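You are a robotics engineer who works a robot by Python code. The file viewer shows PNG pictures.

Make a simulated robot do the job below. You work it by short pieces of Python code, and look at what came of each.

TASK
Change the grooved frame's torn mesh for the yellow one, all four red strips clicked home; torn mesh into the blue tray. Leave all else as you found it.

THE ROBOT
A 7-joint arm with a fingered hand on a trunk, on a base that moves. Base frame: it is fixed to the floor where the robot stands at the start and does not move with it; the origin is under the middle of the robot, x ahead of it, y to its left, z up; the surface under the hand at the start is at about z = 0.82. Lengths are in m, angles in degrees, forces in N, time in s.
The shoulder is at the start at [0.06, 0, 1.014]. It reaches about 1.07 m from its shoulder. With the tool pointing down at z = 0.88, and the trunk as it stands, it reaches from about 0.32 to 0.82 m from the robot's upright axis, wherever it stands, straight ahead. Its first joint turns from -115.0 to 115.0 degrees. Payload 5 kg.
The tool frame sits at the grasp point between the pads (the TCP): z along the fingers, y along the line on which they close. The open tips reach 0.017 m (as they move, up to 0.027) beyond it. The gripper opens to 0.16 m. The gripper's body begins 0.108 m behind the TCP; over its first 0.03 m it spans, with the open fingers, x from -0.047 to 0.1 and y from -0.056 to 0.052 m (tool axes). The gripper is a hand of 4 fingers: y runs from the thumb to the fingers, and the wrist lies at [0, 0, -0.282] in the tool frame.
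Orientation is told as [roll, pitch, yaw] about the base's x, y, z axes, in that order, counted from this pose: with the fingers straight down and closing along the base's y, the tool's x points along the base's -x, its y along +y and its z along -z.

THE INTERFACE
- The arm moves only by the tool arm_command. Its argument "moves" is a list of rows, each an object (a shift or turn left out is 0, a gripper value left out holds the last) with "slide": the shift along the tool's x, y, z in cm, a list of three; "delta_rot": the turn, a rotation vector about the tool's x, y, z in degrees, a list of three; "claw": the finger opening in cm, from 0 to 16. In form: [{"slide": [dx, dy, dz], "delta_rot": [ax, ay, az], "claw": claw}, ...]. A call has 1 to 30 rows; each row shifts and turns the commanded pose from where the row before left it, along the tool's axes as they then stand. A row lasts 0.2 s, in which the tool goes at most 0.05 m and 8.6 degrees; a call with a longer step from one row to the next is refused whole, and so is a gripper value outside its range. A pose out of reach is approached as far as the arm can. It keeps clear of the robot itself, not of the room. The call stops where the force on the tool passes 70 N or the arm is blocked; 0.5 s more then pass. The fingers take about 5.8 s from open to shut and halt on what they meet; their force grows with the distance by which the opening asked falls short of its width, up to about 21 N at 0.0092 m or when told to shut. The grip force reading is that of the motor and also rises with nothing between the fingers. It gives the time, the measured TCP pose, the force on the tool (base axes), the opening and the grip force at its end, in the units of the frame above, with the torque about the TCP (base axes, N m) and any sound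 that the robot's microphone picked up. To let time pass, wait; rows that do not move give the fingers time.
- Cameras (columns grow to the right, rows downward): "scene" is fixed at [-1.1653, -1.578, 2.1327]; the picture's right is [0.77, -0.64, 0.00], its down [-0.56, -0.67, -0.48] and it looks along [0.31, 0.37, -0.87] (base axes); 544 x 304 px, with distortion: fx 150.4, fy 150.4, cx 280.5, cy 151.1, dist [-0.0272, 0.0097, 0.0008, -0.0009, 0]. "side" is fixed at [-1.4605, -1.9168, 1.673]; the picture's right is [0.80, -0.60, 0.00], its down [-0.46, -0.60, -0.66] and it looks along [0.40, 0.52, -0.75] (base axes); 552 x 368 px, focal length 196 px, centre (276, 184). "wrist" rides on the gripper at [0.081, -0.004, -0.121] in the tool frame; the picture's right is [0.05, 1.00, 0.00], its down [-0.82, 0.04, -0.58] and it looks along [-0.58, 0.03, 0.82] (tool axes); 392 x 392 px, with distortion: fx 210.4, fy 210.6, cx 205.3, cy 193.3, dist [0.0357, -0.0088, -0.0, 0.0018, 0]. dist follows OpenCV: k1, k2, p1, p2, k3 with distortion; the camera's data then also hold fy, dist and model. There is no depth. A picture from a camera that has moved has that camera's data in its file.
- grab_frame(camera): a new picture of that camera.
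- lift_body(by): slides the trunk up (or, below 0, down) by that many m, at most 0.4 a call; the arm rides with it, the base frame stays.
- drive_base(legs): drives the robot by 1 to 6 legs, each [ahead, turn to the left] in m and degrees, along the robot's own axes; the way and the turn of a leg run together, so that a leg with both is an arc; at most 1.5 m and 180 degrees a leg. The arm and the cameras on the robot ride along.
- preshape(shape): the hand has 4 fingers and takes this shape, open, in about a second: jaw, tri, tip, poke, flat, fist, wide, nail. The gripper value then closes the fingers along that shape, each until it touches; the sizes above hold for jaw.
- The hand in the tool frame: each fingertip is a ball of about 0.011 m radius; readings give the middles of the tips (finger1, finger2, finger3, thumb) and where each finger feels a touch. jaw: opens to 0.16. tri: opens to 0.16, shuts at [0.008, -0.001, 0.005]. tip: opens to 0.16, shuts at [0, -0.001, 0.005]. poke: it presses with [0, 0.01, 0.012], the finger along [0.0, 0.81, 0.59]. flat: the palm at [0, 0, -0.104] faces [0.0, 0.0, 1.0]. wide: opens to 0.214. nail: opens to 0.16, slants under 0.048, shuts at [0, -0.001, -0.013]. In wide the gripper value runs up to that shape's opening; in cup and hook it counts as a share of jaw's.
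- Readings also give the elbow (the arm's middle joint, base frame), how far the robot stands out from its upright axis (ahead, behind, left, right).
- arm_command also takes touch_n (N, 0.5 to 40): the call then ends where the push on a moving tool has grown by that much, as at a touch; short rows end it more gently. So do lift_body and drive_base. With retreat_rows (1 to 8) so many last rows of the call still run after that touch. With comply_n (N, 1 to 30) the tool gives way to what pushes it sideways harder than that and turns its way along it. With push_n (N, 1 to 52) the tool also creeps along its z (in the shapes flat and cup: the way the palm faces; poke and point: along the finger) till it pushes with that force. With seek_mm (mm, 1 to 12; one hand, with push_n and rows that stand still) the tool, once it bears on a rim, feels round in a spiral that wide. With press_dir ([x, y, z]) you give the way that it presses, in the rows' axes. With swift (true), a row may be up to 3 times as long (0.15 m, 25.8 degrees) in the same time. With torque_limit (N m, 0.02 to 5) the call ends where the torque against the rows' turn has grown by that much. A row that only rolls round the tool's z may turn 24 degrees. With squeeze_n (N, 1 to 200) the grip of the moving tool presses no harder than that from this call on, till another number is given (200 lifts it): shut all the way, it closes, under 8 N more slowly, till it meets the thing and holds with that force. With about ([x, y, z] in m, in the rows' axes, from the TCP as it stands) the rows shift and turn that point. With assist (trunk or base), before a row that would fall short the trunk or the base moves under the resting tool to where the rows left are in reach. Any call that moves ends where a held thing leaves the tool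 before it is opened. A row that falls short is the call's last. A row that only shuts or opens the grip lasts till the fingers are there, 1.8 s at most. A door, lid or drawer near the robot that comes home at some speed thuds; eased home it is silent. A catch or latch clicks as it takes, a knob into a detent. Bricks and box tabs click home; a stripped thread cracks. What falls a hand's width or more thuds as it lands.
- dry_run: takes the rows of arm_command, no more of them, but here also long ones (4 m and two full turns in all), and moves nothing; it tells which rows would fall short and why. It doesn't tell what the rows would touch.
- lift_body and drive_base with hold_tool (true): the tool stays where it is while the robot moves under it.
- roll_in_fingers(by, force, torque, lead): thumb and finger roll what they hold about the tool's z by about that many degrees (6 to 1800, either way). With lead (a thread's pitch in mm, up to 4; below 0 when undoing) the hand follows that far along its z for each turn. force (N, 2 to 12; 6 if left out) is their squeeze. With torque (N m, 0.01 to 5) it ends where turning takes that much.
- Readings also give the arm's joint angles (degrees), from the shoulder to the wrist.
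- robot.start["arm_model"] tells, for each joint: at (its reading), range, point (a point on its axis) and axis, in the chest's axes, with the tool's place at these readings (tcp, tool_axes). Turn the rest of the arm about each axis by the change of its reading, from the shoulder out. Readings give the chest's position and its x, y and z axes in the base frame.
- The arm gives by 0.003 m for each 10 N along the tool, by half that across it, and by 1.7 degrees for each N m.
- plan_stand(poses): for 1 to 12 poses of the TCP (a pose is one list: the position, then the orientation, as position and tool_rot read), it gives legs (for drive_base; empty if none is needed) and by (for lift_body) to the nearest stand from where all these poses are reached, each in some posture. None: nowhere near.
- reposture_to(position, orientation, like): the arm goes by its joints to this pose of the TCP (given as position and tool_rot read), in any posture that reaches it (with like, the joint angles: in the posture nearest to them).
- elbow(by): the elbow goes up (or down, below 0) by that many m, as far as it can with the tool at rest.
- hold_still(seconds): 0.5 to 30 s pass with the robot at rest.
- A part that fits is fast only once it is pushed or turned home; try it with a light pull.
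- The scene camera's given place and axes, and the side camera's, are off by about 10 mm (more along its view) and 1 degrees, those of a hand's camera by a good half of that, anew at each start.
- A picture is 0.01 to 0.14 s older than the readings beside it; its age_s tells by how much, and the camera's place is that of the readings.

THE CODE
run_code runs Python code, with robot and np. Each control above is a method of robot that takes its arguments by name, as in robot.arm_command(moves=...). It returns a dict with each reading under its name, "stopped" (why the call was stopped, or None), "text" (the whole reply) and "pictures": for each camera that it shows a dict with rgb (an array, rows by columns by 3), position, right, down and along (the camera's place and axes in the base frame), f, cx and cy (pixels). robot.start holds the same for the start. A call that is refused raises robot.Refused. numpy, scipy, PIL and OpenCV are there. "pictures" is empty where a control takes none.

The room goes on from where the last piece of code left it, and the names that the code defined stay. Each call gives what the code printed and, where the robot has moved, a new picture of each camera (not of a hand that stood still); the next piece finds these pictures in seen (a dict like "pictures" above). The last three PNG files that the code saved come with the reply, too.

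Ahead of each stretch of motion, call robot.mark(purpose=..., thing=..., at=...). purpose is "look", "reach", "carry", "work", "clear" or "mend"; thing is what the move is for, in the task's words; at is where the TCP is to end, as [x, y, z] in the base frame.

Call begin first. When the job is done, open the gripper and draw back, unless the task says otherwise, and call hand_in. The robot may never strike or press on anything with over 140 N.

Request:
begin()

```text
The code runs in /workdir/runs/start0.
clock: 0.0
position: [0.514, -0.1818, 1.0621]
tool_rot: [-0.1, 0.0, 0.0]
wrist_force: [-0.1, -0.5, -0.1]
wrist_torque: [0.0, 0.01, 0.02]
gripper_width: 0.16
gripper_force: 0.1
shape: jaw
fingertips: [[0.031, 0.0909, 0.0076], [-0.0002, 0.0899, 0.0067], [-0.0302, 0.09, 0.0073], [0.0, -0.0922, 0.0044]]
joint angles: [20.5, 8.5, -1.5, 93.9, -27.4, 92.6, -139.7]
elbow: [0.1515, -0.0342, 1.3905]
trunk travel left (down, up): [-0.623, 0.367]
robot x, y, heading: [-0.0021, 0.0015, -0.1]
stands out: [0.581, 0.302, 0.345, 0.345]
chest position: [-0.0007, 0.0004, 1.0138]
chest axes: [[1.0, 0.0, 0.0], [0.0, 1.0, 0.0], [0.0, 0.0, 1.0]]
at 0 s; pictures: scene, wrist, side
```

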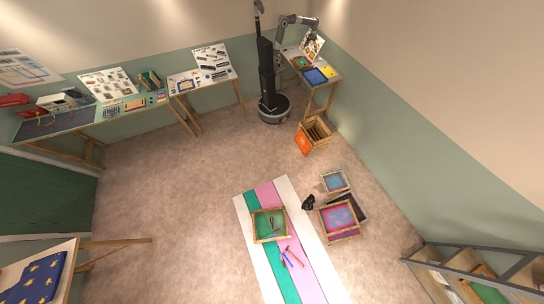

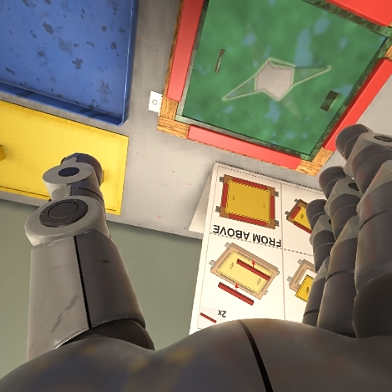

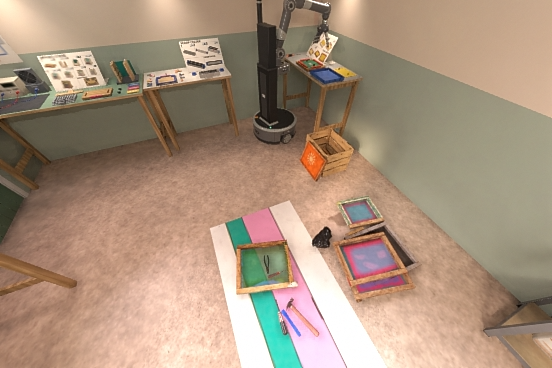

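```python
from PIL import Image
import cv2, json
print(robot.start.keys())
print(robot.start['arm_model'])
P=robot.start['pictures']
for k,v in P.items():
    print(k,{a:b for a,b in v.items() if a!='rgb'})
def up(img,name,box=None,s=3,rot=False):
    im=Image.fromarray(img)
    if box: im=im.crop(box)
    im=im.resize((int(im.width*s),int(im.height*s)),Image.BICUBIC)
    if rot: im=im.rotate(180)
    im.save(name)
up(P['wrist']['rgb'],'w.png',s=3,rot=True)
up(P['scene']['rgb'],'s.png',(260,10,360,110),s=9)
up(P['side']['rgb'],'d.png',(270,10,370,110),s=9)
```

```text
dict_keys(['stopped', 'text', 'clock', 'position', 'tool_rot', 'wrist_force', 'wrist_torque', 'gripper_width', 'gripper_force', 'shape', 'fingertips', 'joint angles', 'elbow', 'trunk travel left (down, up)', 'robot x, y, heading', 'stands out', 'chest position', 'chest axes', 'pictures', 'arm_model'])
{'at': [20.51, 8.52, -1.51, 93.93, -27.42, 92.64, -139.69], 'range': [[-112.0, 112.0], [-18.0, 155.0], [-147.0, 147.0], [2.0, 147.0], [-164.0, 164.0], [-164.0, 164.0], [-172.0, 172.0]], 'point': [[0.06, 0.0, -0.0999], [0.06, 0.0, 0.0001], [0.0761, -0.006, 0.1149], [0.1499, -0.0347, 0.3768], [0.2717, -0.0839, 0.3883], [0.5136, -0.1819, 0.3307], [0.5136, -0.1819, 0.2607]], 'axis': [[0.0, 0.0, -1.0], [0.3504, 0.9366, 0.0], [0.1387, -0.0519, 0.989], [0.3746, 0.9272, -0.0039], [0.9051, -0.3666, -0.2155], [0.6604, 0.5601, -0.5002], [0.0001, -0.0002, -1.0]], 'slides': [False, False, False, False, False, False, False], 'tcp': [0.5137, -0.182, 0.049], 'tool_axes': [[-1.0, 0.0001, -0.0001], [0.0001, 1.0, -0.0002], [0.0001, -0.0002, -1.0]]}
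scene {'position': array([-1.1653, -1.578 ,  2.1327]), 'right': array([ 0.7715, -0.6362,  0.    ]), 'down': array([-0.5564, -0.6748, -0.4848]), 'along': array([ 0.3084,  0.374 , -0.8746]), 'f': 150.4, 'cx': 280.5, 'cy': 151.1, 'fy': 150.4, 'dist': array([-0.0272,  0.0097,  0.0008, -0.0009,  0.    ]), 'model': 'radial', 'age_s': 0.072}
wrist {'position': array([ 0.4325, -0.1855,  1.184 ]), 'right': array([-5.100e-02,  9.987e-01,  2.000e-04]), 'down': array([0.8152, 0.0415, 0.5777]), 'along': array([ 0.5769,  0.0297, -0.8163]), 'f': 210.4, 'cx': 205.3, 'cy': 193.3, 'fy': 210.6, 'dist': array([ 0.0357, -0.0088, -0.    ,  0.0018,  0.    ]), 'model': 'radial', 'age_s': 0.04}
side {'position': array([-1.4605, -1.9168,  1.673 ]), 'right': array([ 0.7962, -0.605 ,  0.    ]), 'down': array([-0.4567, -0.601 , -0.6559]), 'along': array([ 0.3968,  0.5223, -0.7548]), 'f': 195.7, 'cx': 276.0, 'cy': 184.0, 'age_s': 0.065}
at 0 s; pictures: w.png, s.png, d.png
```

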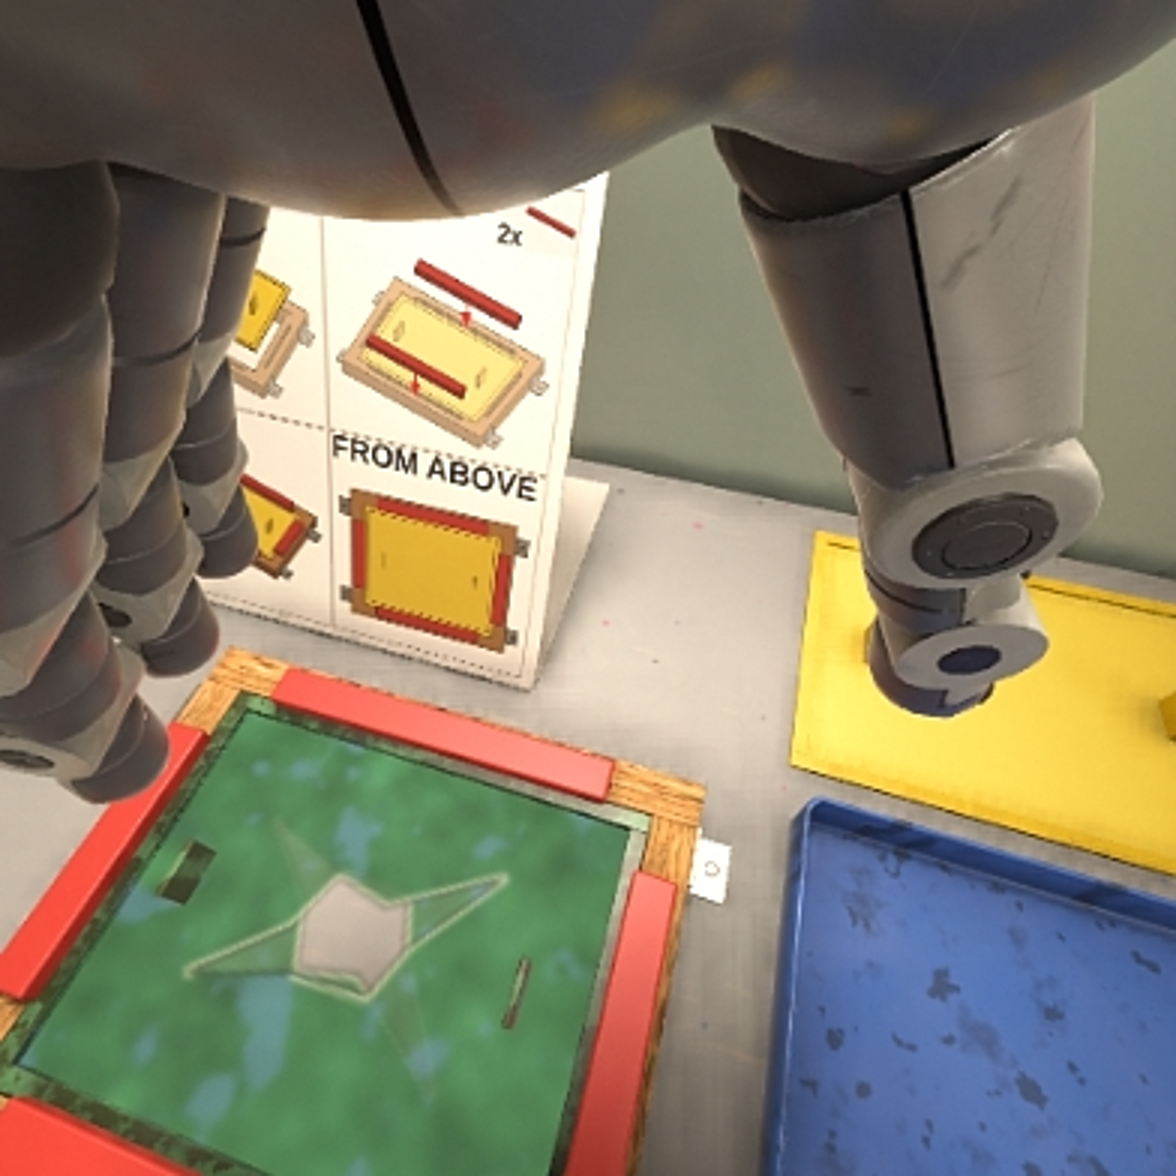

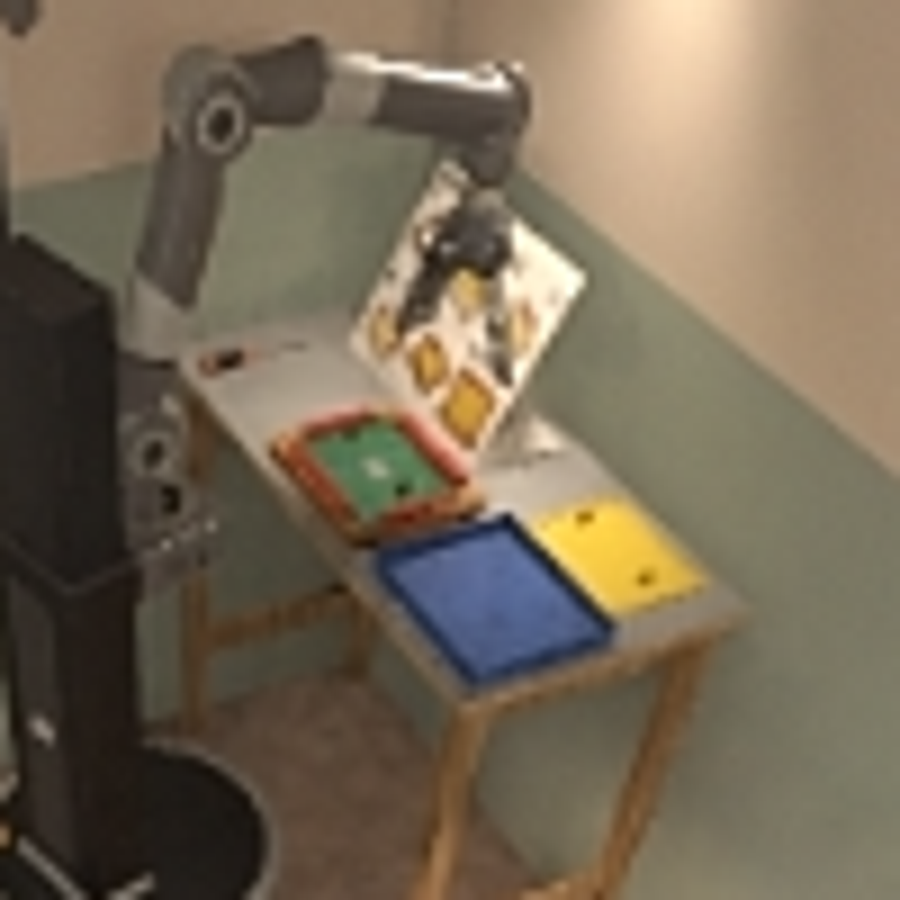

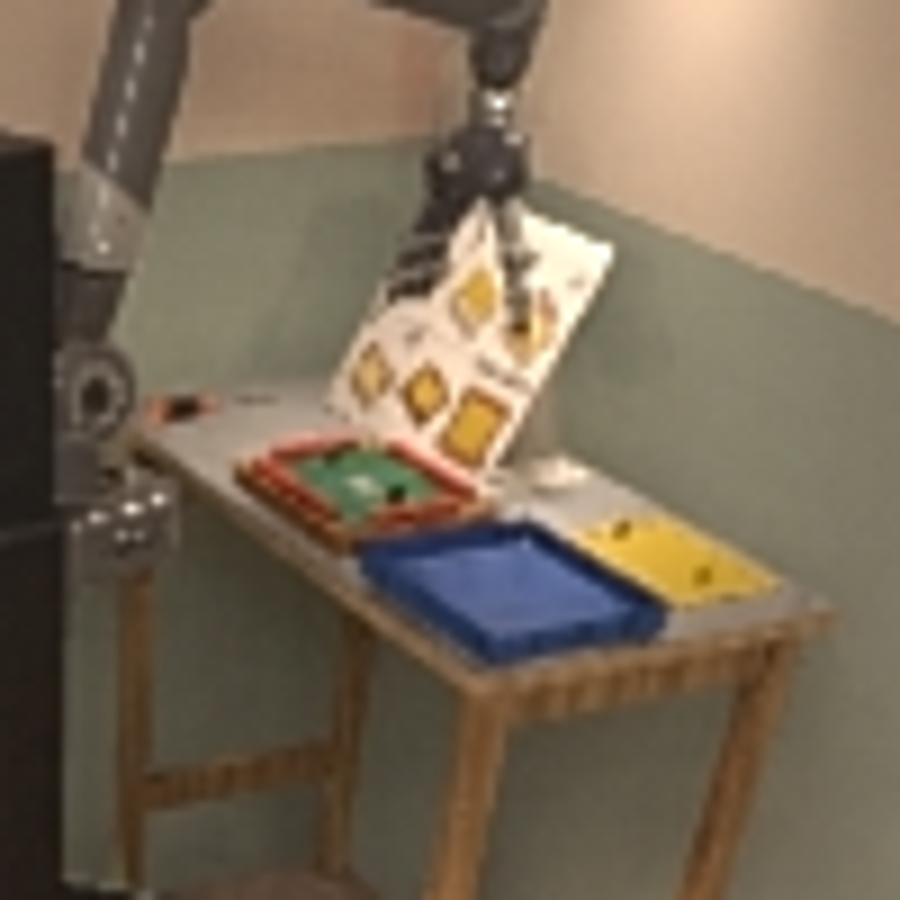

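```python
from scipy.spatial.transform import Rotation as Rot
def KD(c):
    K=np.array([[c['f'],0,c['cx']],[0,c.get('fy',c['f']),c['cy']],[0,0,1.]])
    D=np.array(c.get('dist',np.zeros(5)),float)
    return K,D
def Rc(c):
    return np.array([c['right'],c['down'],c['along']],float)
def proj(c,X):
    X=np.asarray(X,float).reshape(-1,3)
    p=(X-c['position'])@Rc(c).T
    K,D=KD(c)
    x=p[:,0]/p[:,2];y=p[:,1]/p[:,2];r2=x*x+y*y
    k1,k2,p1,p2,k3=D
    f=1+k1*r2+k2*r2**2+k3*r2**3
    xd=x*f+2*p1*x*y+p2*(r2+2*x*x); yd=y*f+p1*(r2+2*y*y)+2*p2*x*y
    uv=np.stack([K[0,0]*xd+K[0,2],K[1,1]*yd+K[1,2]],1)
    uv[(p[:,2]<=0)|(r2>3.5)]=-1000
    return uv
def ray(c,u,v):
    K,D=KD(c)
    n=cv2.undistortPoints(np.array([[[u,v]]],float),K,D).ravel()
    d=Rc(c).T@np.array([n[0],n[1],1.]); return d/np.linalg.norm(d)
def hit(c,u,v,z):
    d=ray(c,u,v); p=np.array(c['position']); return p+d*(z-p[2])/d[2]
def tri(obs):
    A=np.zeros((3,3));b=np.zeros(3)
    for c,u,v in obs:
        d=ray(c,u,v);M=np.eye(3)-np.outer(d,d);A+=M;b+=M@np.array(c['position'])
    X=np.linalg.solve(A,b)
    return X,[np.round(proj(c,X)[0]-[u,v],1) for c,u,v in obs]
def ortho(c,z,xr,yr,name,res=0.0005,grid=0.05):
    xs=np.arange(xr[1],xr[0],-res); ys=np.arange(yr[1],yr[0],-res)
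    X,Y=np.meshgrid(xs,ys,indexing='ij')
    uv=proj(c,np.stack([X.ravel(),Y.ravel(),np.full(X.size,z)],1)).astype(np.float32)
    im=cv2.remap(c['rgb'],uv[:,0].reshape(X.shape),uv[:,1].reshape(X.shape),cv2.INTER_CUBIC)
    im=np.ascontiguousarray(im)
    if grid:
        for x in np.arange(np.ceil(xr[0]/grid)*grid,xr[1],grid):
            r=int(round((xr[1]-x)/res)); cv2.line(im,(0,r),(12,r),(255,255,255),1); cv2.putText(im,'%.2f'%x,(14,r+4),0,0.4,(0,255,255),1)
            for y in np.arange(np.ceil(yr[0]/grid)*grid,yr[1],grid):
                cc=int(round((yr[1]-y)/res)); cv2.drawMarker(im,(cc,r),(0,255,255),cv2.MARKER_CROSS,7,1)
        for y in np.arange(np.ceil(yr[0]/grid)*grid,yr[1],grid):
            cc=int(round((yr[1]-y)/res)); cv2.putText(im,'%.2f'%y,(cc-15,12),0,0.4,(0,255,255),1)
    Image.fromarray(im).save(name); return im
W0=P['wrist']
ortho(W0,0.82,(0.35,0.95),(-0.6,0.15),'o.png',res=0.0007)
for k in('scene','side'):
    fr=[robot.grab_frame(camera=k)['pictures'][k] for i in range(6)]
    c=dict(fr[0]); c['rgb']=np.mean([f['rgb'] for f in fr],0).astype(np.uint8)
    globals()[k+'0']=c
    ortho(c,0.82,(0.2,1.1),(-0.75,0.7),k+'.png',res=0.0015,grid=0.1)
```

```text
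at 0 s; pictures: o.png, scene.png, side.png
```

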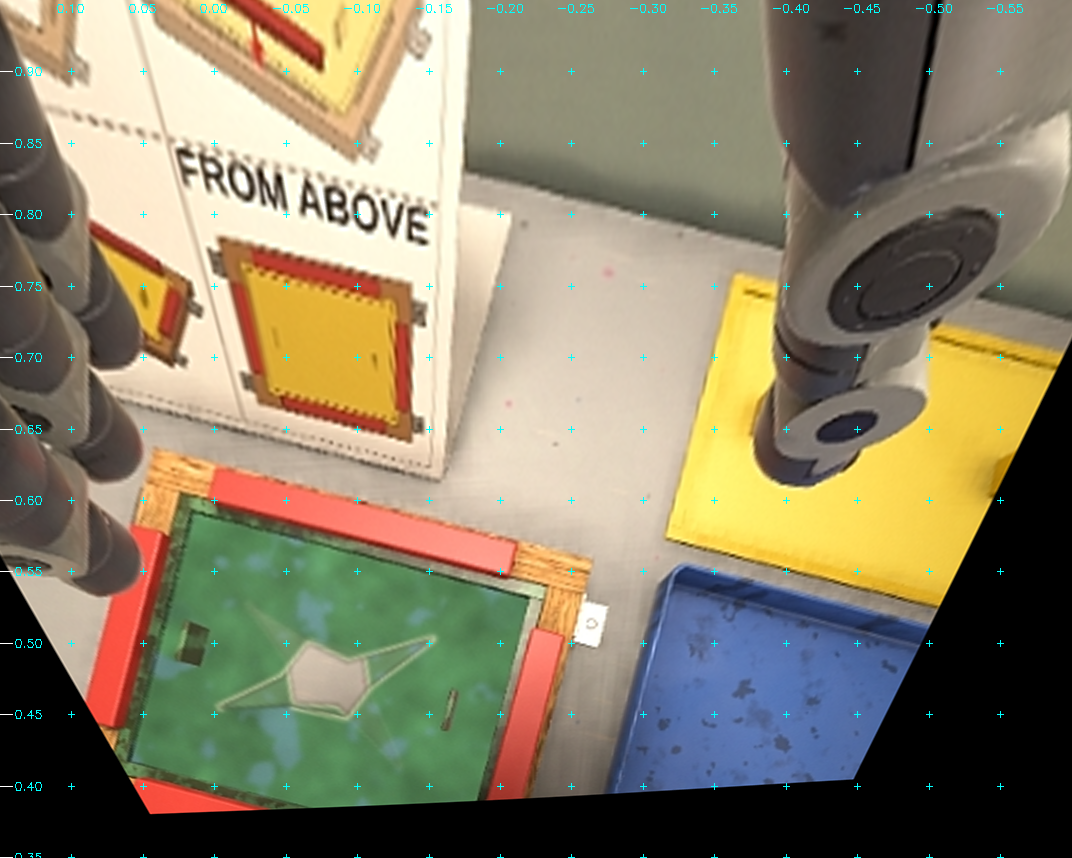

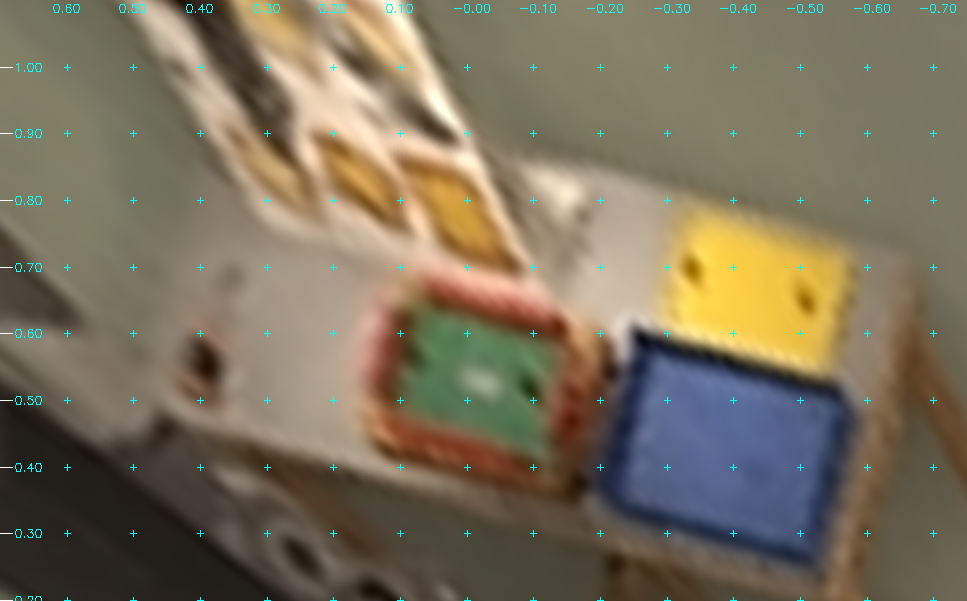

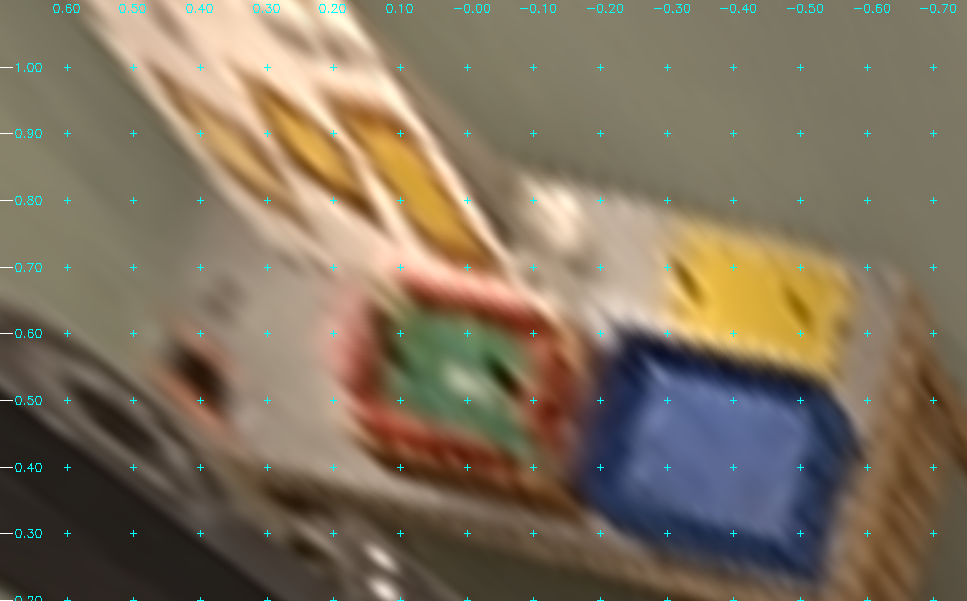

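```python
R0=np.diag([-1.,1,-1])
def RM(rpy): return Rot.from_euler('xyz',rpy,degrees=True).as_matrix()@R0
def RPY(R): return Rot.from_matrix(R@R0.T).as_euler('xyz',degrees=True)
TH=-14.0
def axes(th):
    t=np.radians(th); return np.array([np.cos(t),np.sin(t),0]),np.array([-np.sin(t),np.cos(t),0])
U,V=axes(TH); Z=np.array([0,0,1.])
def T(p): p=np.asarray(p); return np.array([p@U,p@V,p[2]])
def B(u,v,z): return u*U+v*V+z*Z
br=np.array([0.615,-0.16,0.82]); print(T(br))
for c,(u,v),(ub,vb),(ul,vl) in ((side0,(338,37.2),(324.1,63.6),(306.5,55)),(scene0,(325.2,40.2),(313.1,61.1),(299,48))):
    off=proj(c,br)[0]-[ub,vb]; print(off)
    d=ray(c,u+off[0],v+off[1]);p=c['position']; s=(br-p)@V/(d@V); print('top',T(p+s*d))
    print('bl',T(hit(c,ul+off[0],vl+off[1],0.82)))
st=robot.start
Rs=RM(st['tool_rot']); camp=Rs.T@(W0['position']-np.array(st['position'])); camR=Rc(W0)@Rs
print(camp,camR)
def simcam(p,rpy):
    R=RM(rpy); c=dict(W0); c['position']=np.array(p)+R@camp; M=camR@R.T; c['right'],c['down'],c['along']=M; return c
sheet=[B(.635,-.006,.82),B(.635,.41,.82),B(.76,-.006,1.12),B(.76,.41,1.12)]
for p,r in (([0.46,0.08,1.06],[0,-25,-14]),([0.46,0.09,1.06],[0,-35,-14]),([0.45,0.09,1.03],[0,-30,-14])):
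    print(p,r,T(np.array(p)),proj(simcam(p,r),sheet).round(0).tolist())
```

```text
[ 0.63543937 -0.00646535  0.82      ]
[0.2837835 1.8929911]
top [ 0.76495898 -0.00646535  1.07361245]
bl [0.59433853 0.35845261 0.82      ]
[-1.15922743  2.45307612]
top [ 0.77612004 -0.00646535  1.07683806]
bl [0.62063045 0.40345265 0.82      ]
[ 0.0815     -0.00391275 -0.12189336] [[ 0.051       0.99869813 -0.00194306]
 [-0.8152      0.04049166 -0.57777155]
 [-0.5769      0.03112467  0.81624692]]
[0.46, 0.08, 1.06] [0, -25, -14] [0.42698228 0.18890773 1.06      ] [[109.0, 137.0], [306.0, 146.0], [92.0, 303.0], [311.0, 309.0]]
[0.46, 0.09, 1.06] [0, -35, -14] [0.42456306 0.19861069 1.06      ] [[100.0, 108.0], [308.0, 119.0], [98.0, 270.0], [298.0, 276.0]]
[0.45, 0.09, 1.03] [0, -30, -14] [0.41486011 0.19619147 1.03      ] [[103.0, 138.0], [306.0, 148.0], [93.0, 303.0], [303.0, 308.0]]
at 0 s; pictures: none, as the robot has not moved
```

```python
last=dict(robot.start); PICS=[W0]
def show(r):
    global last
    last=r
    print('t',r.get('clock'),'stop',r['stopped'],'| uvz',T(np.array(r['position'])).round(4),'rot',r['tool_rot'],'F',r['wrist_force'],'M',r.get('wrist_torque'),'w',r['gripper_width'],'gf',r['gripper_force'])
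    known={'stopped','text','clock','position','tool_rot','wrist_force','wrist_torque','gripper_width','gripper_force','shape','fingertips','joint angles','elbow','trunk travel left (down, up)','robot x, y, heading','stands out','chest position','chest axes','pictures'}
    for k in r:
        if k not in known: print('   ',k,':',r[k])
    if r.get('pictures') and 'wrist' in r['pictures']: PICS.append(r['pictures']['wrist'])
    return r
def cur(): return np.array(last['position'],float),RM(last['tool_rot'])
def rows_from(poses,p0,Rr,claws=None):
    rows=[];p=p0;R=Rr
    for i,(q,Q) in enumerate(poses):
        row={'slide':[float(x) for x in R.T@(q-p)*100],'delta_rot':[float(x) for x in Rot.from_matrix(R.T@Q).as_rotvec(degrees=True)]}
        if claws is not None and claws[i] is not None: row['claw']=float(claws[i])
        rows.append(row);p=q;R=Q
    return rows
def plan(wps,step=0.035,rstep=7.5,start=None):
    # wps: list of (pos, rpy or None, claw or None [,step])
    p,R=start if start else cur(); p0,Rr=p,R
    poses=[];cl=[]
    for w in wps:
        q=np.array(w[0],float);Q=R if w[1] is None else RM(w[1]); s=w[3] if len(w)>3 else step
        rv=Rot.from_matrix(R.T@Q).as_rotvec()
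        n=max(1,int(np.ceil(np.linalg.norm(q-p)/s-1e-6)),int(np.ceil(np.degrees(np.linalg.norm(rv))/rstep)))
        for i in range(1,n+1):
            poses.append((p+(q-p)*i/n,R@Rot.from_rotvec(rv*i/n).as_matrix())); cl.append(w[2] if len(w)>2 else None)
        p,R=q,Q
    return rows_from(poses,p0,Rr,cl)
def go(wps,step=0.035,rstep=7.5,**kw):
    rows=plan(wps,step,rstep)
    assert len(rows)<=30,len(rows)
    return show(robot.arm_command(moves=rows,**kw))
def dry(wps,step=0.15,rstep=30):
    print(robot.dry_run(moves=plan(wps,step,rstep))['text'])
def mark(purpose,thing,at): robot.mark(purpose=purpose,thing=thing,at=[float(x) for x in at])
tp=np.array([0.44,0.095,1.05])
dry([(tp,[0,-30,-14])])
```

```text
every row is in reach
fingertips at the last pose, as now bent (base frame): [[0.44, 0.188, 1.03], [0.465, 0.181, 1.045], [0.49, 0.175, 1.06], [0.419, 0.005, 1.047]]
at 0 s; pictures: scene, wrist, side
```

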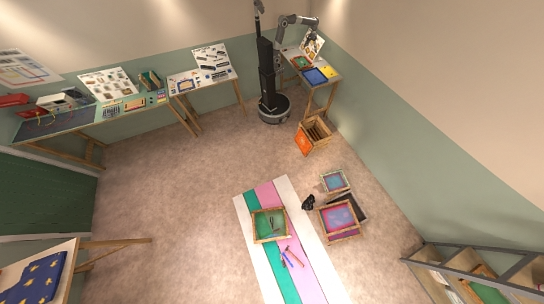

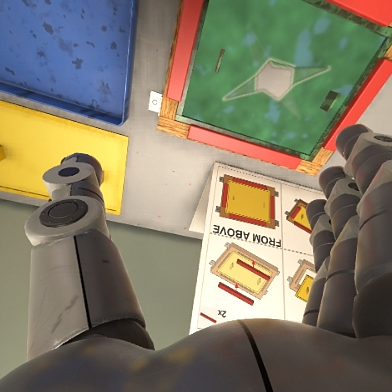

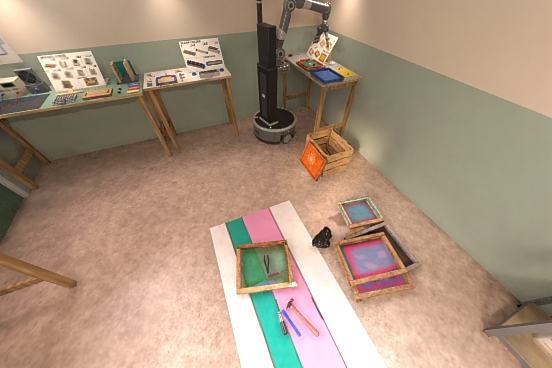

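```python
mark('look','instruction sheet behind the grooved frame',tp)
r=go([(tp,[0,-30,-14])])
print(r['joint angles'])
W1=robot.grab_frame(camera='wrist')['pictures']['wrist']
up(W1['rgb'],'w.png',s=3,rot=True)
up(W1['rgb'],'w2.png',(80,100,330,320),s=5,rot=True)
```

```text
t 6.5 stop None | uvz [0.4038 0.1993 1.0497] rot [0.0, -30.4, -14.1] F [-0.4, 0.3, 0.0] M [0.02, 0.0, 0.04] w 0.16 gf 0.0
    joints allow a turn about the tool's z of : [200.0, -140.0]
[73.1, 45.8, 131.5, 131.6, -94.1, 99.9, -30.5]
at 7 s; pictures: scene, wrist, side, w.png, w2.png
```

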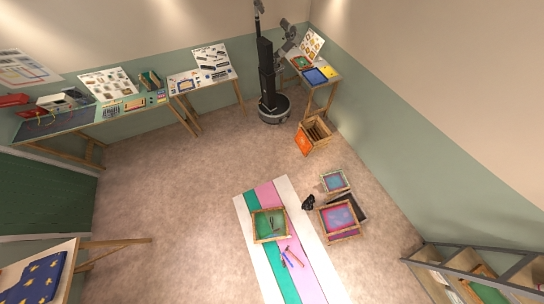

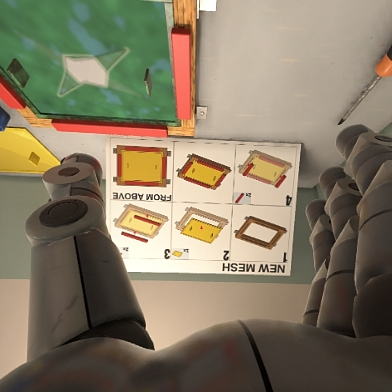

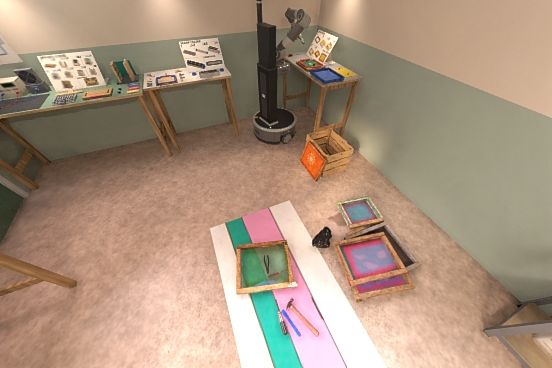

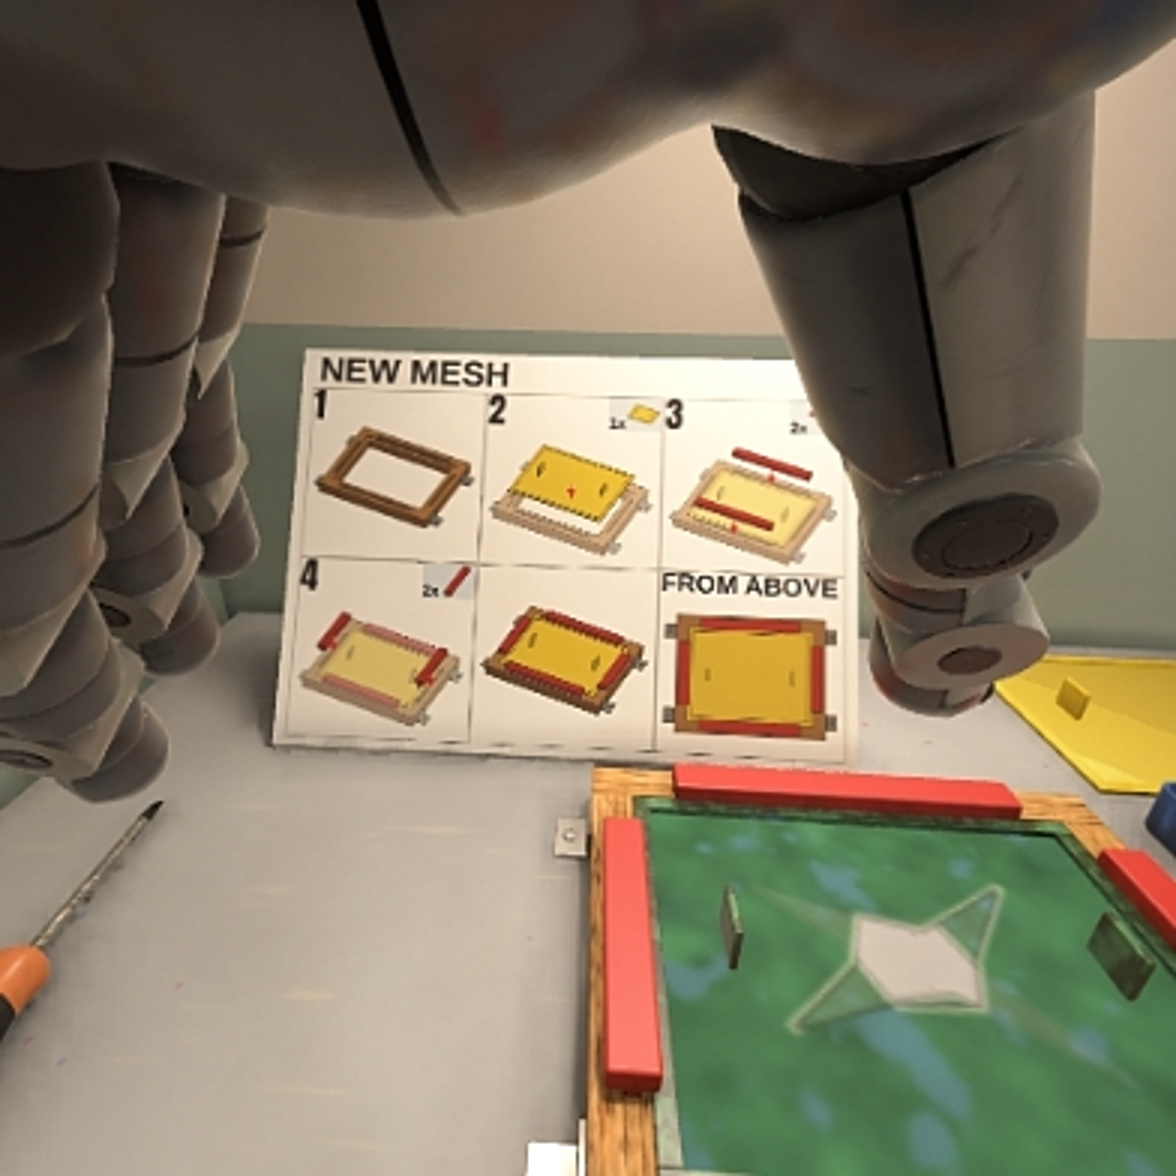

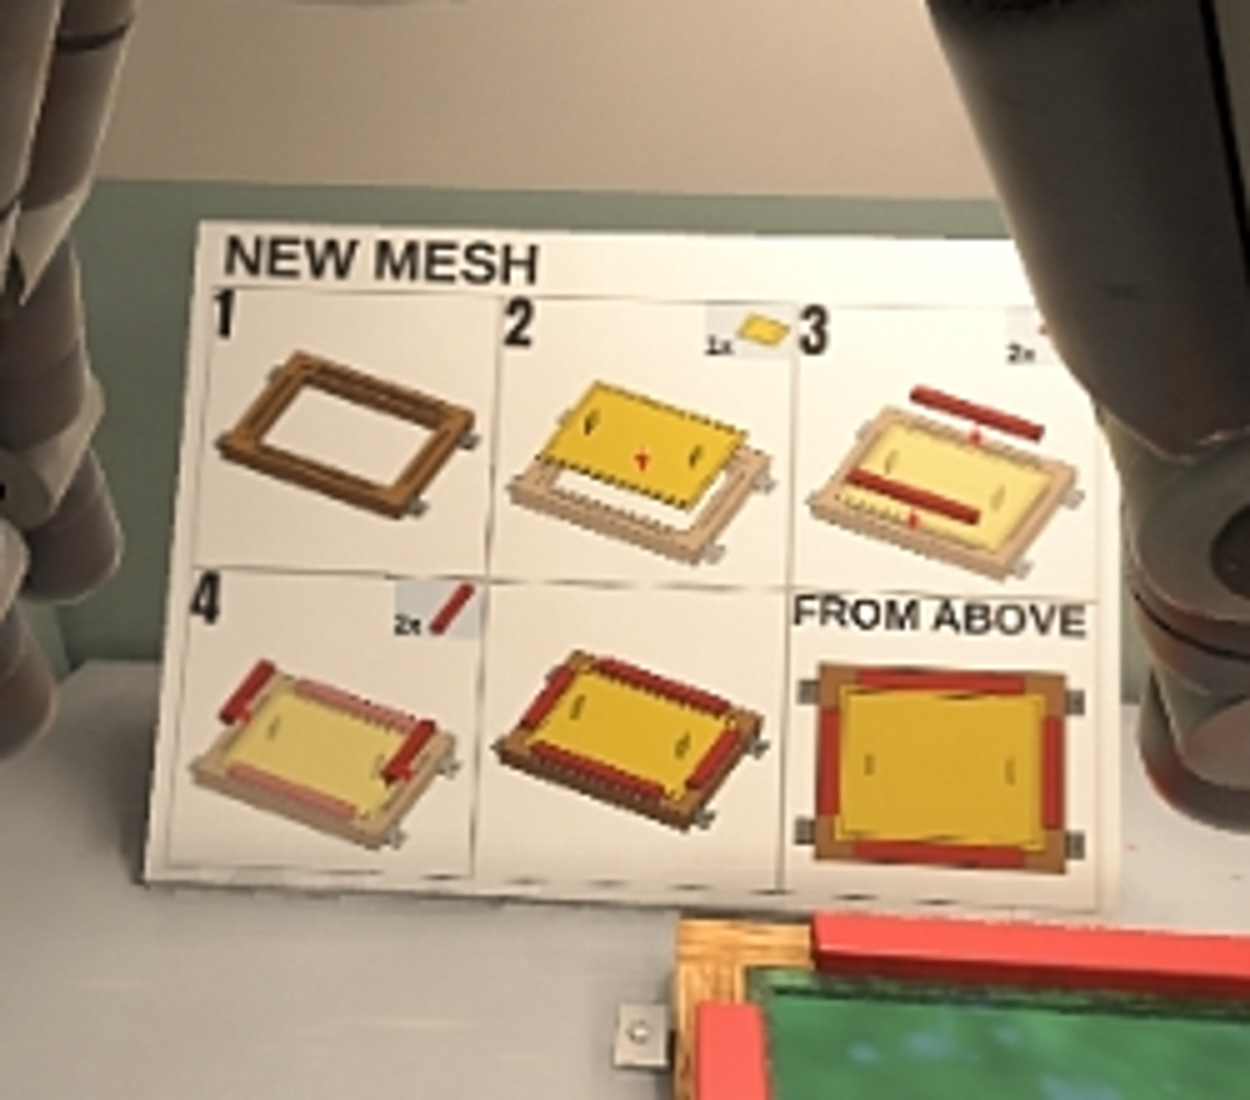

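```python
print(last['elbow'],last['chest position'])
def grab(n=4,cam='wrist'):
    fr=[robot.grab_frame(camera=cam)['pictures'][cam] for i in range(n)]
    c=dict(fr[-1]); c['rgb']=np.round(np.mean([f['rgb'] for f in fr],0)).astype(np.uint8); 
    c['tp']=np.array(last['position']); c['tR']=RM(last['tool_rot']); c['tips']=np.array(last['fingertips'])
    return c
W1=grab(6)
W0=dict(W0); W0['tp']=np.array(st['position']); W0['tR']=RM(st['tool_rot']); W0['tips']=np.array(st['fingertips'])
def zoom(c,box,name,s=8,pts=None,segs=None,tick=10):
    x0,y0,x1,y1=box
    M=np.array([[s,0,(-x0+0.5)*s-0.5],[0,s,(-y0+0.5)*s-0.5]],float)
    im=cv2.warpAffine(c['rgb'],M,(int((x1-x0)*s),int((y1-y0)*s)),flags=cv2.INTER_CUBIC)
    f=lambda p:(int(round((p[0]-x0+0.5)*s-0.5)),int(round((p[1]-y0+0.5)*s-0.5)))
    if tick:
      for x in range((x0//tick+1)*tick,x1,tick):
        cv2.putText(im,str(x),(f((x,0))[0]-12,12),0,0.4,(0,255,255),1)
        for y in range((y0//tick+1)*tick,y1,tick): cv2.circle(im,f((x,y)),1,(0,255,255),-1)
      for y in range((y0//tick+1)*tick,y1,tick): cv2.putText(im,str(y),(0,f((0,y))[1]+4),0,0.4,(0,255,255),1)
    if pts is not None:
        for p in pts: cv2.drawMarker(im,f(p),(255,0,255),cv2.MARKER_CROSS,11,1)
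    if segs is not None:
        for sg in segs:
            for a,b in zip(sg[:-1],sg[1:]):
                if a[0]>-900 and b[0]>-900: cv2.line(im,f(a),f(b),(0,255,255),1,cv2.LINE_AA)
    Image.fromarray(im).save(name)
zoom(W1,(120,0,230,150),'a.png',s=8)
zoom(W1,(0,30,125,180),'b.png',s=8)
zoom(W0,(140,30,270,170),'c.png',s=8)
```

```text
[0.163, -0.2406, 1.301] [-0.0006, 0.0001, 1.0137]
at 7 s; pictures: a.png, b.png, c.png
```

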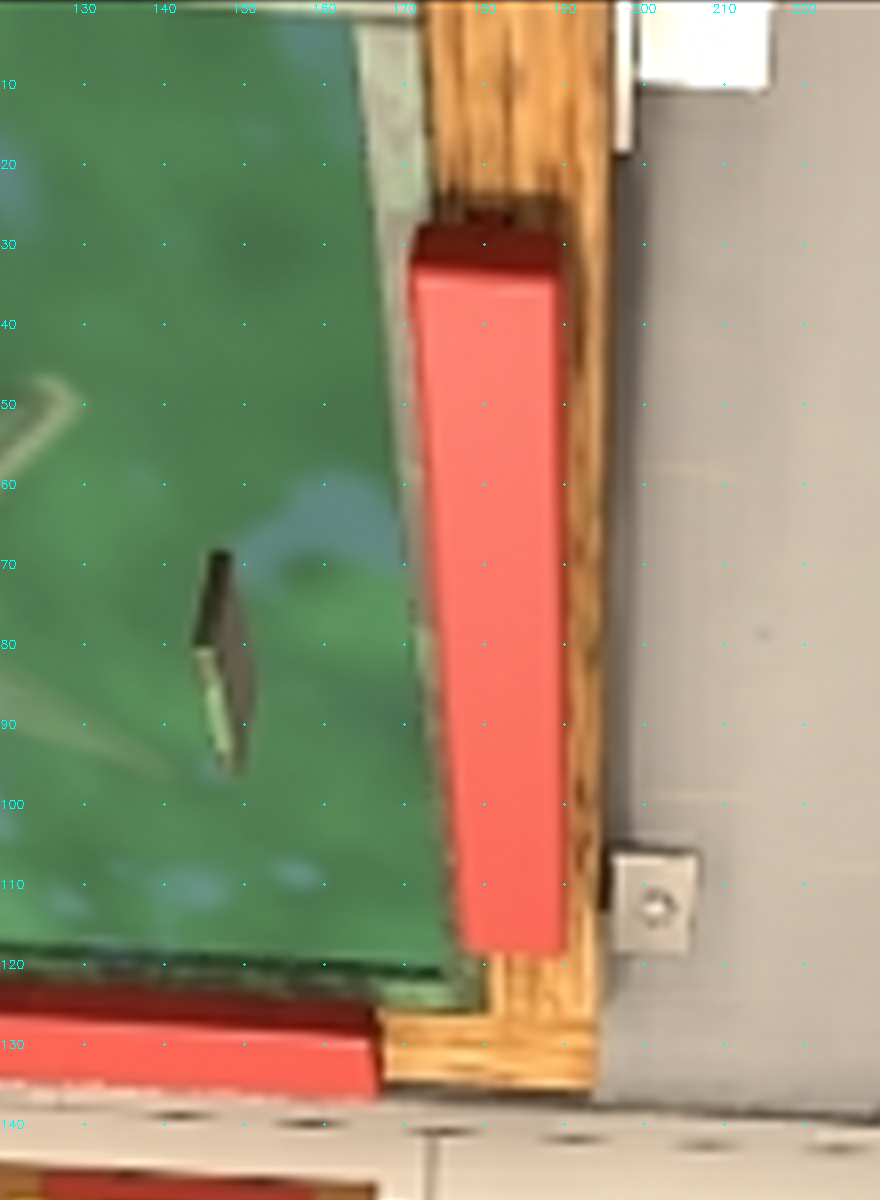

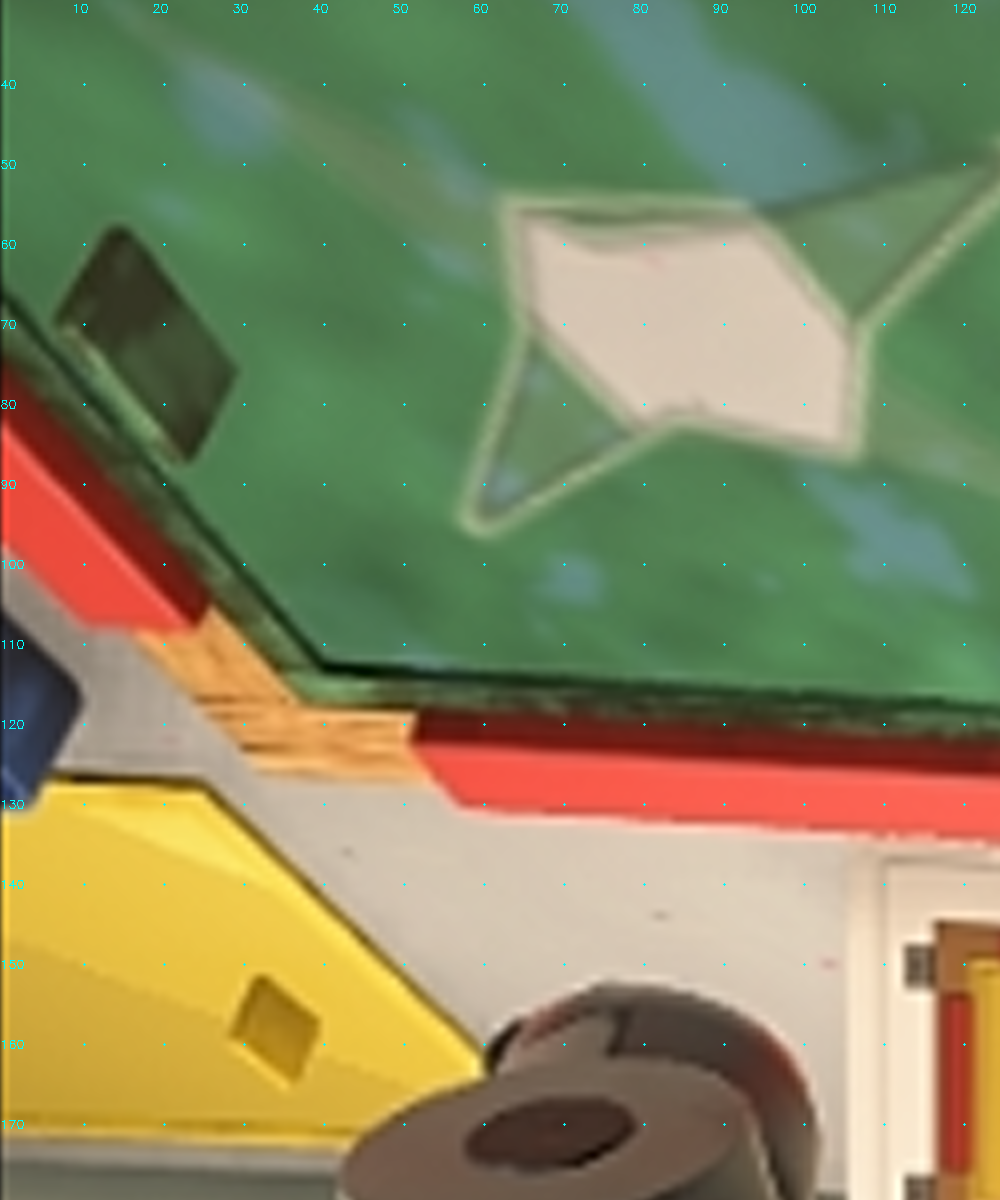

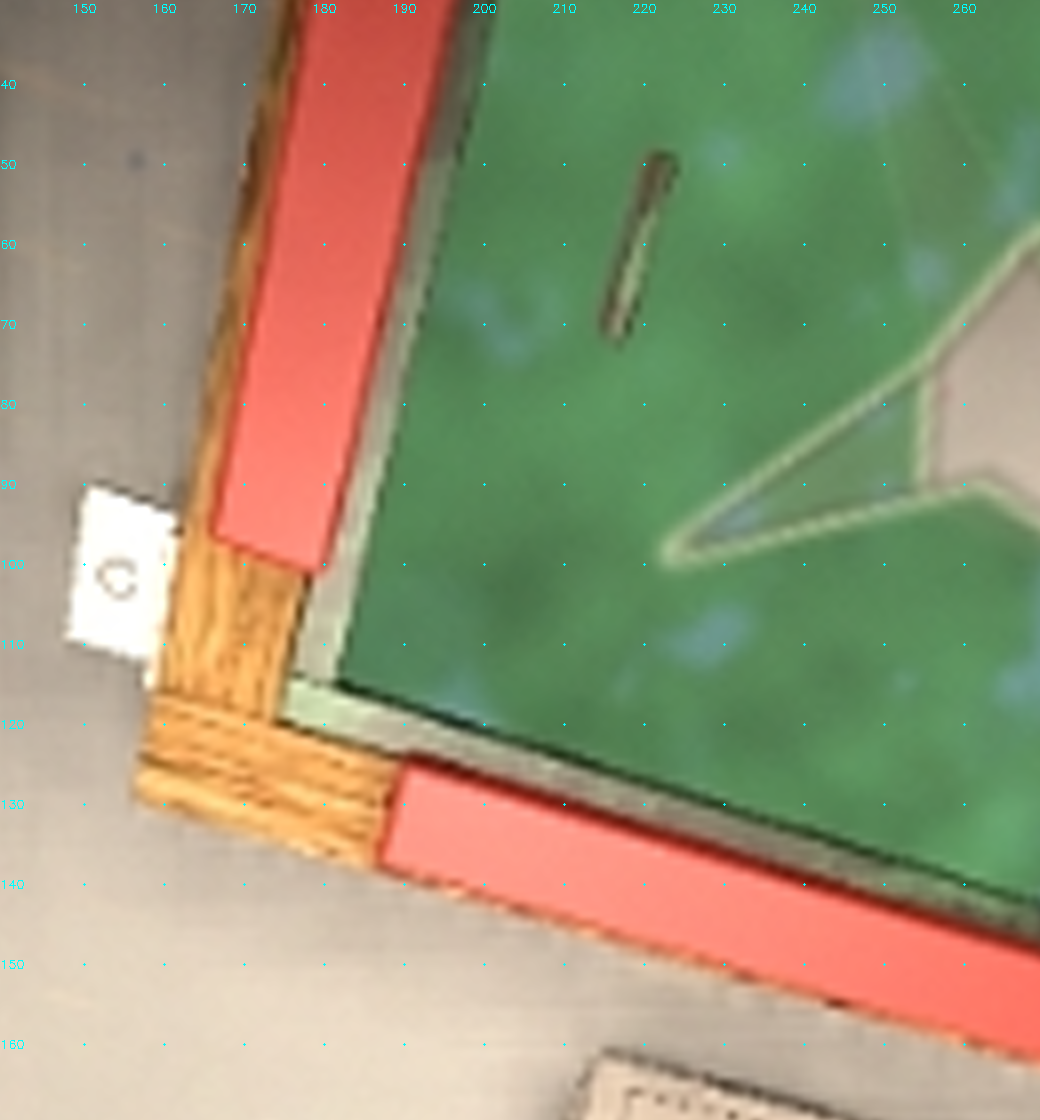

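```python
zoom(W0,(262,0,392,185),'a.png',s=7)
```

```text
at 7 s; pictures: a.png
```

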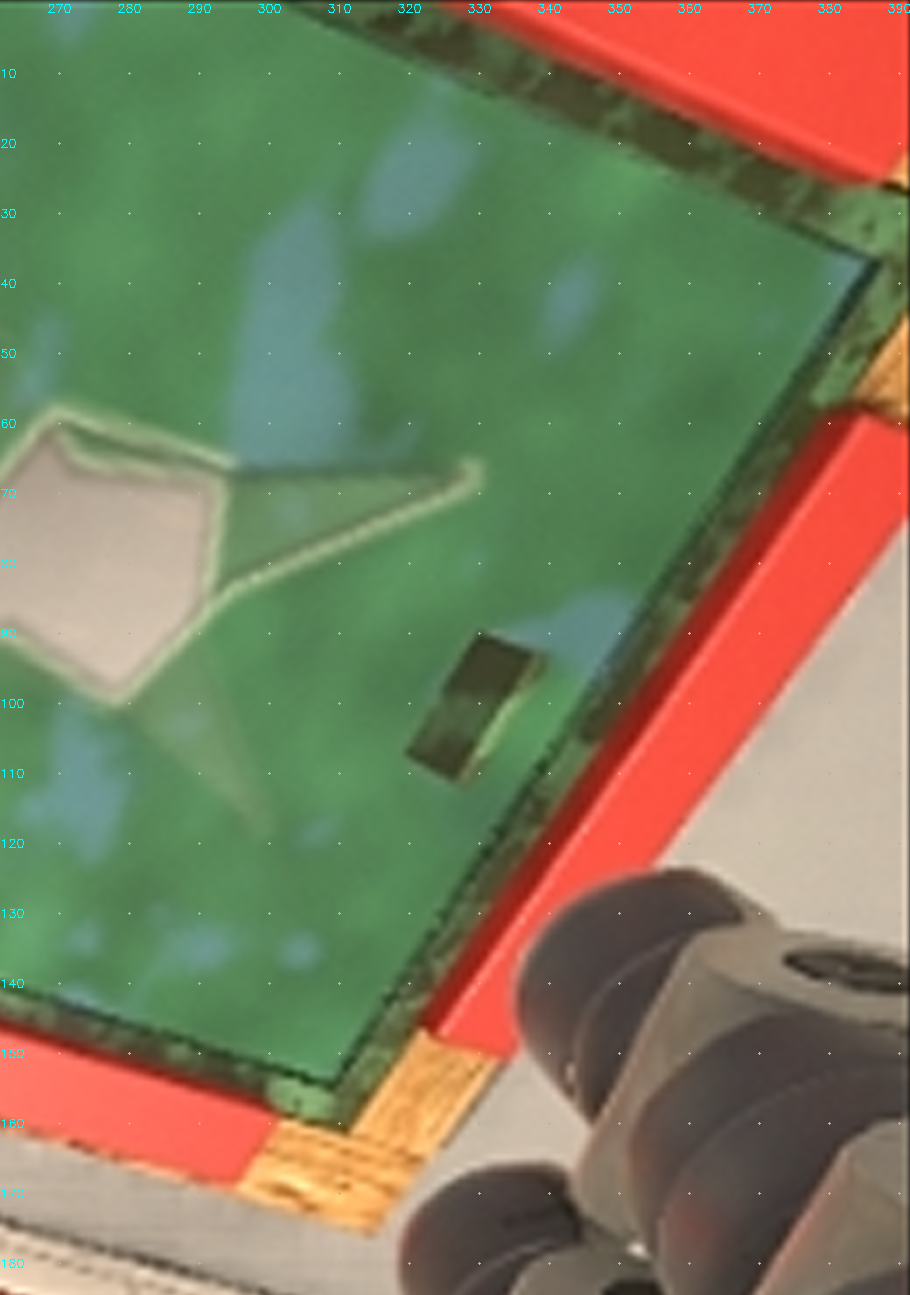

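```python
M01={
'frame FR':((156.0,129.5),(31.8,126.0)),
'frame FL':((315.2,176.2),(193.8,136.0)),
'rebate FR':((174.0,119.7),(38.0,117.8)),
'rebate FL':((311.2,161.3),(180.6,126.4)),
'far strip R far':((186.6,137.8),(57.5,130.4)),
'far strip R near':((189.6,125.2),(51.0,122.3)),
'far strip L far':((295.3,169.4),(167.2,137.0)),
'far strip L near':((301.8,159.5),(166.0,129.2)),
'right strip far in':((179.2,101.2),(23.0,108.3)),
'right strip far out':((166.0,96.6),(10.5,107.6)),
'left strip far in':((324.0,147.6),(177.4,118.4)),
'left strip near in':((384.7,58.6),(171.0,33.0)),
'tear FR':((222.8,99.3),(58.3,95.2)),
'tear NL':((329.5,67.8),(128.3,49.8)),
'tear F':((278.3,99.5),(106.2,85.8)),
'tear N':((269,58.5),(63,54.6)),
'tabL top near':((339,93.8),(145.0,80.6)),
'tabL top far':((328.0,111.3),(148.3,96.0)),
'tabR top near':((220.8,54.5),(7.3,70)),
'tabR top far':((216.2,71.8),(22.6,87.3)),
'spot':((304.3,135),(156.3,108.6)),
'yellow NL':((127.8,136.3),(24.8,127.8)),
'sheet BR':((214.5,161),(106,134.5)),
}
for k,(a,b) in M01.items():
    X,e=tri([(W0,*a),(W1,*b)]); print('%-20s'%k,T(X).round(4),e)
```

```text
frame FR             [ 0.5947 -0.1189  0.8472] [array([-0.2, -0.5]), array([0.5, 0.3])]
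frame FL             [0.5985 0.1781 0.8451] [array([0.2, 0.4]), array([-0.2, -0.4])]
rebate FR            [ 0.572  -0.094   0.8467] [array([0., 0.]), array([-0., -0.])]
rebate FL            [0.5743 0.1541 0.8448] [array([0.2, 0.4]), array([-0.2, -0.4])]
far strip R far      [ 0.5903 -0.0684  0.857 ] [array([-0. , -0.2]), array([0.2, 0.1])]
far strip R near     [ 0.5703 -0.0684  0.8561] [array([0.1, 0.2]), array([-0.2, -0.2])]
far strip L far      [0.592  0.1288 0.8561] [array([0.2, 0.3]), array([-0.2, -0.3])]
far strip L near     [0.572  0.1293 0.8555] [array([0.1, 0.2]), array([-0.1, -0.2])]
right strip far in   [ 0.5404 -0.0918  0.8578] [array([-0.1, -0.3]), array([0.3, 0.1])]
right strip far out  [ 0.5403 -0.1109  0.8578] [array([ 0., -0.]), array([0., 0.])]
left strip far in    [0.543  0.1518 0.8562] [array([0.2, 0.4]), array([-0.2, -0.4])]
left strip near in   [0.417  0.154  0.8533] [array([0.1, 1.1]), array([-0.7, -1.3])]
tear FR              [ 0.522  -0.0307  0.8448] [array([-0.1, -0.3]), array([0.3, 0.2])]
tear NL              [0.4446 0.0972 0.8436] [array([0.2, 1. ]), array([-0.8, -1. ])]
tear F               [0.4996 0.0495 0.8434] [array([0.1, 0.3]), array([-0.2, -0.3])]
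tear N               [0.4573 0.0121 0.844 ] [array([0. , 0.2]), array([-0.1, -0.2])]
tabL top near        [0.4679 0.1163 0.8669] [array([0.1, 0.5]), array([-0.3, -0.5])]
tabL top far         [0.4914 0.1159 0.8675] [array([0.1, 0.4]), array([-0.2, -0.4])]
tabR top near        [ 0.4693 -0.0544  0.866 ] [array([-0.4, -1.9]), array([2. , 1.3])]
tabR top far         [ 0.4901 -0.0528  0.8683] [array([0.1, 0.2]), array([-0.2, -0.2])]
spot                 [0.5361 0.1165 0.8442] [array([0.2, 0.5]), array([-0.3, -0.5])]
yellow NL            [ 0.6317 -0.1673  0.8217] [array([-0.1, -0.2]), array([0.2, 0.1])]
sheet BR             [ 0.6318 -0.0059  0.8258] [array([0.2, 0.5]), array([-0.4, -0.4])]
at 7 s; pictures: none, as the robot has not moved
```

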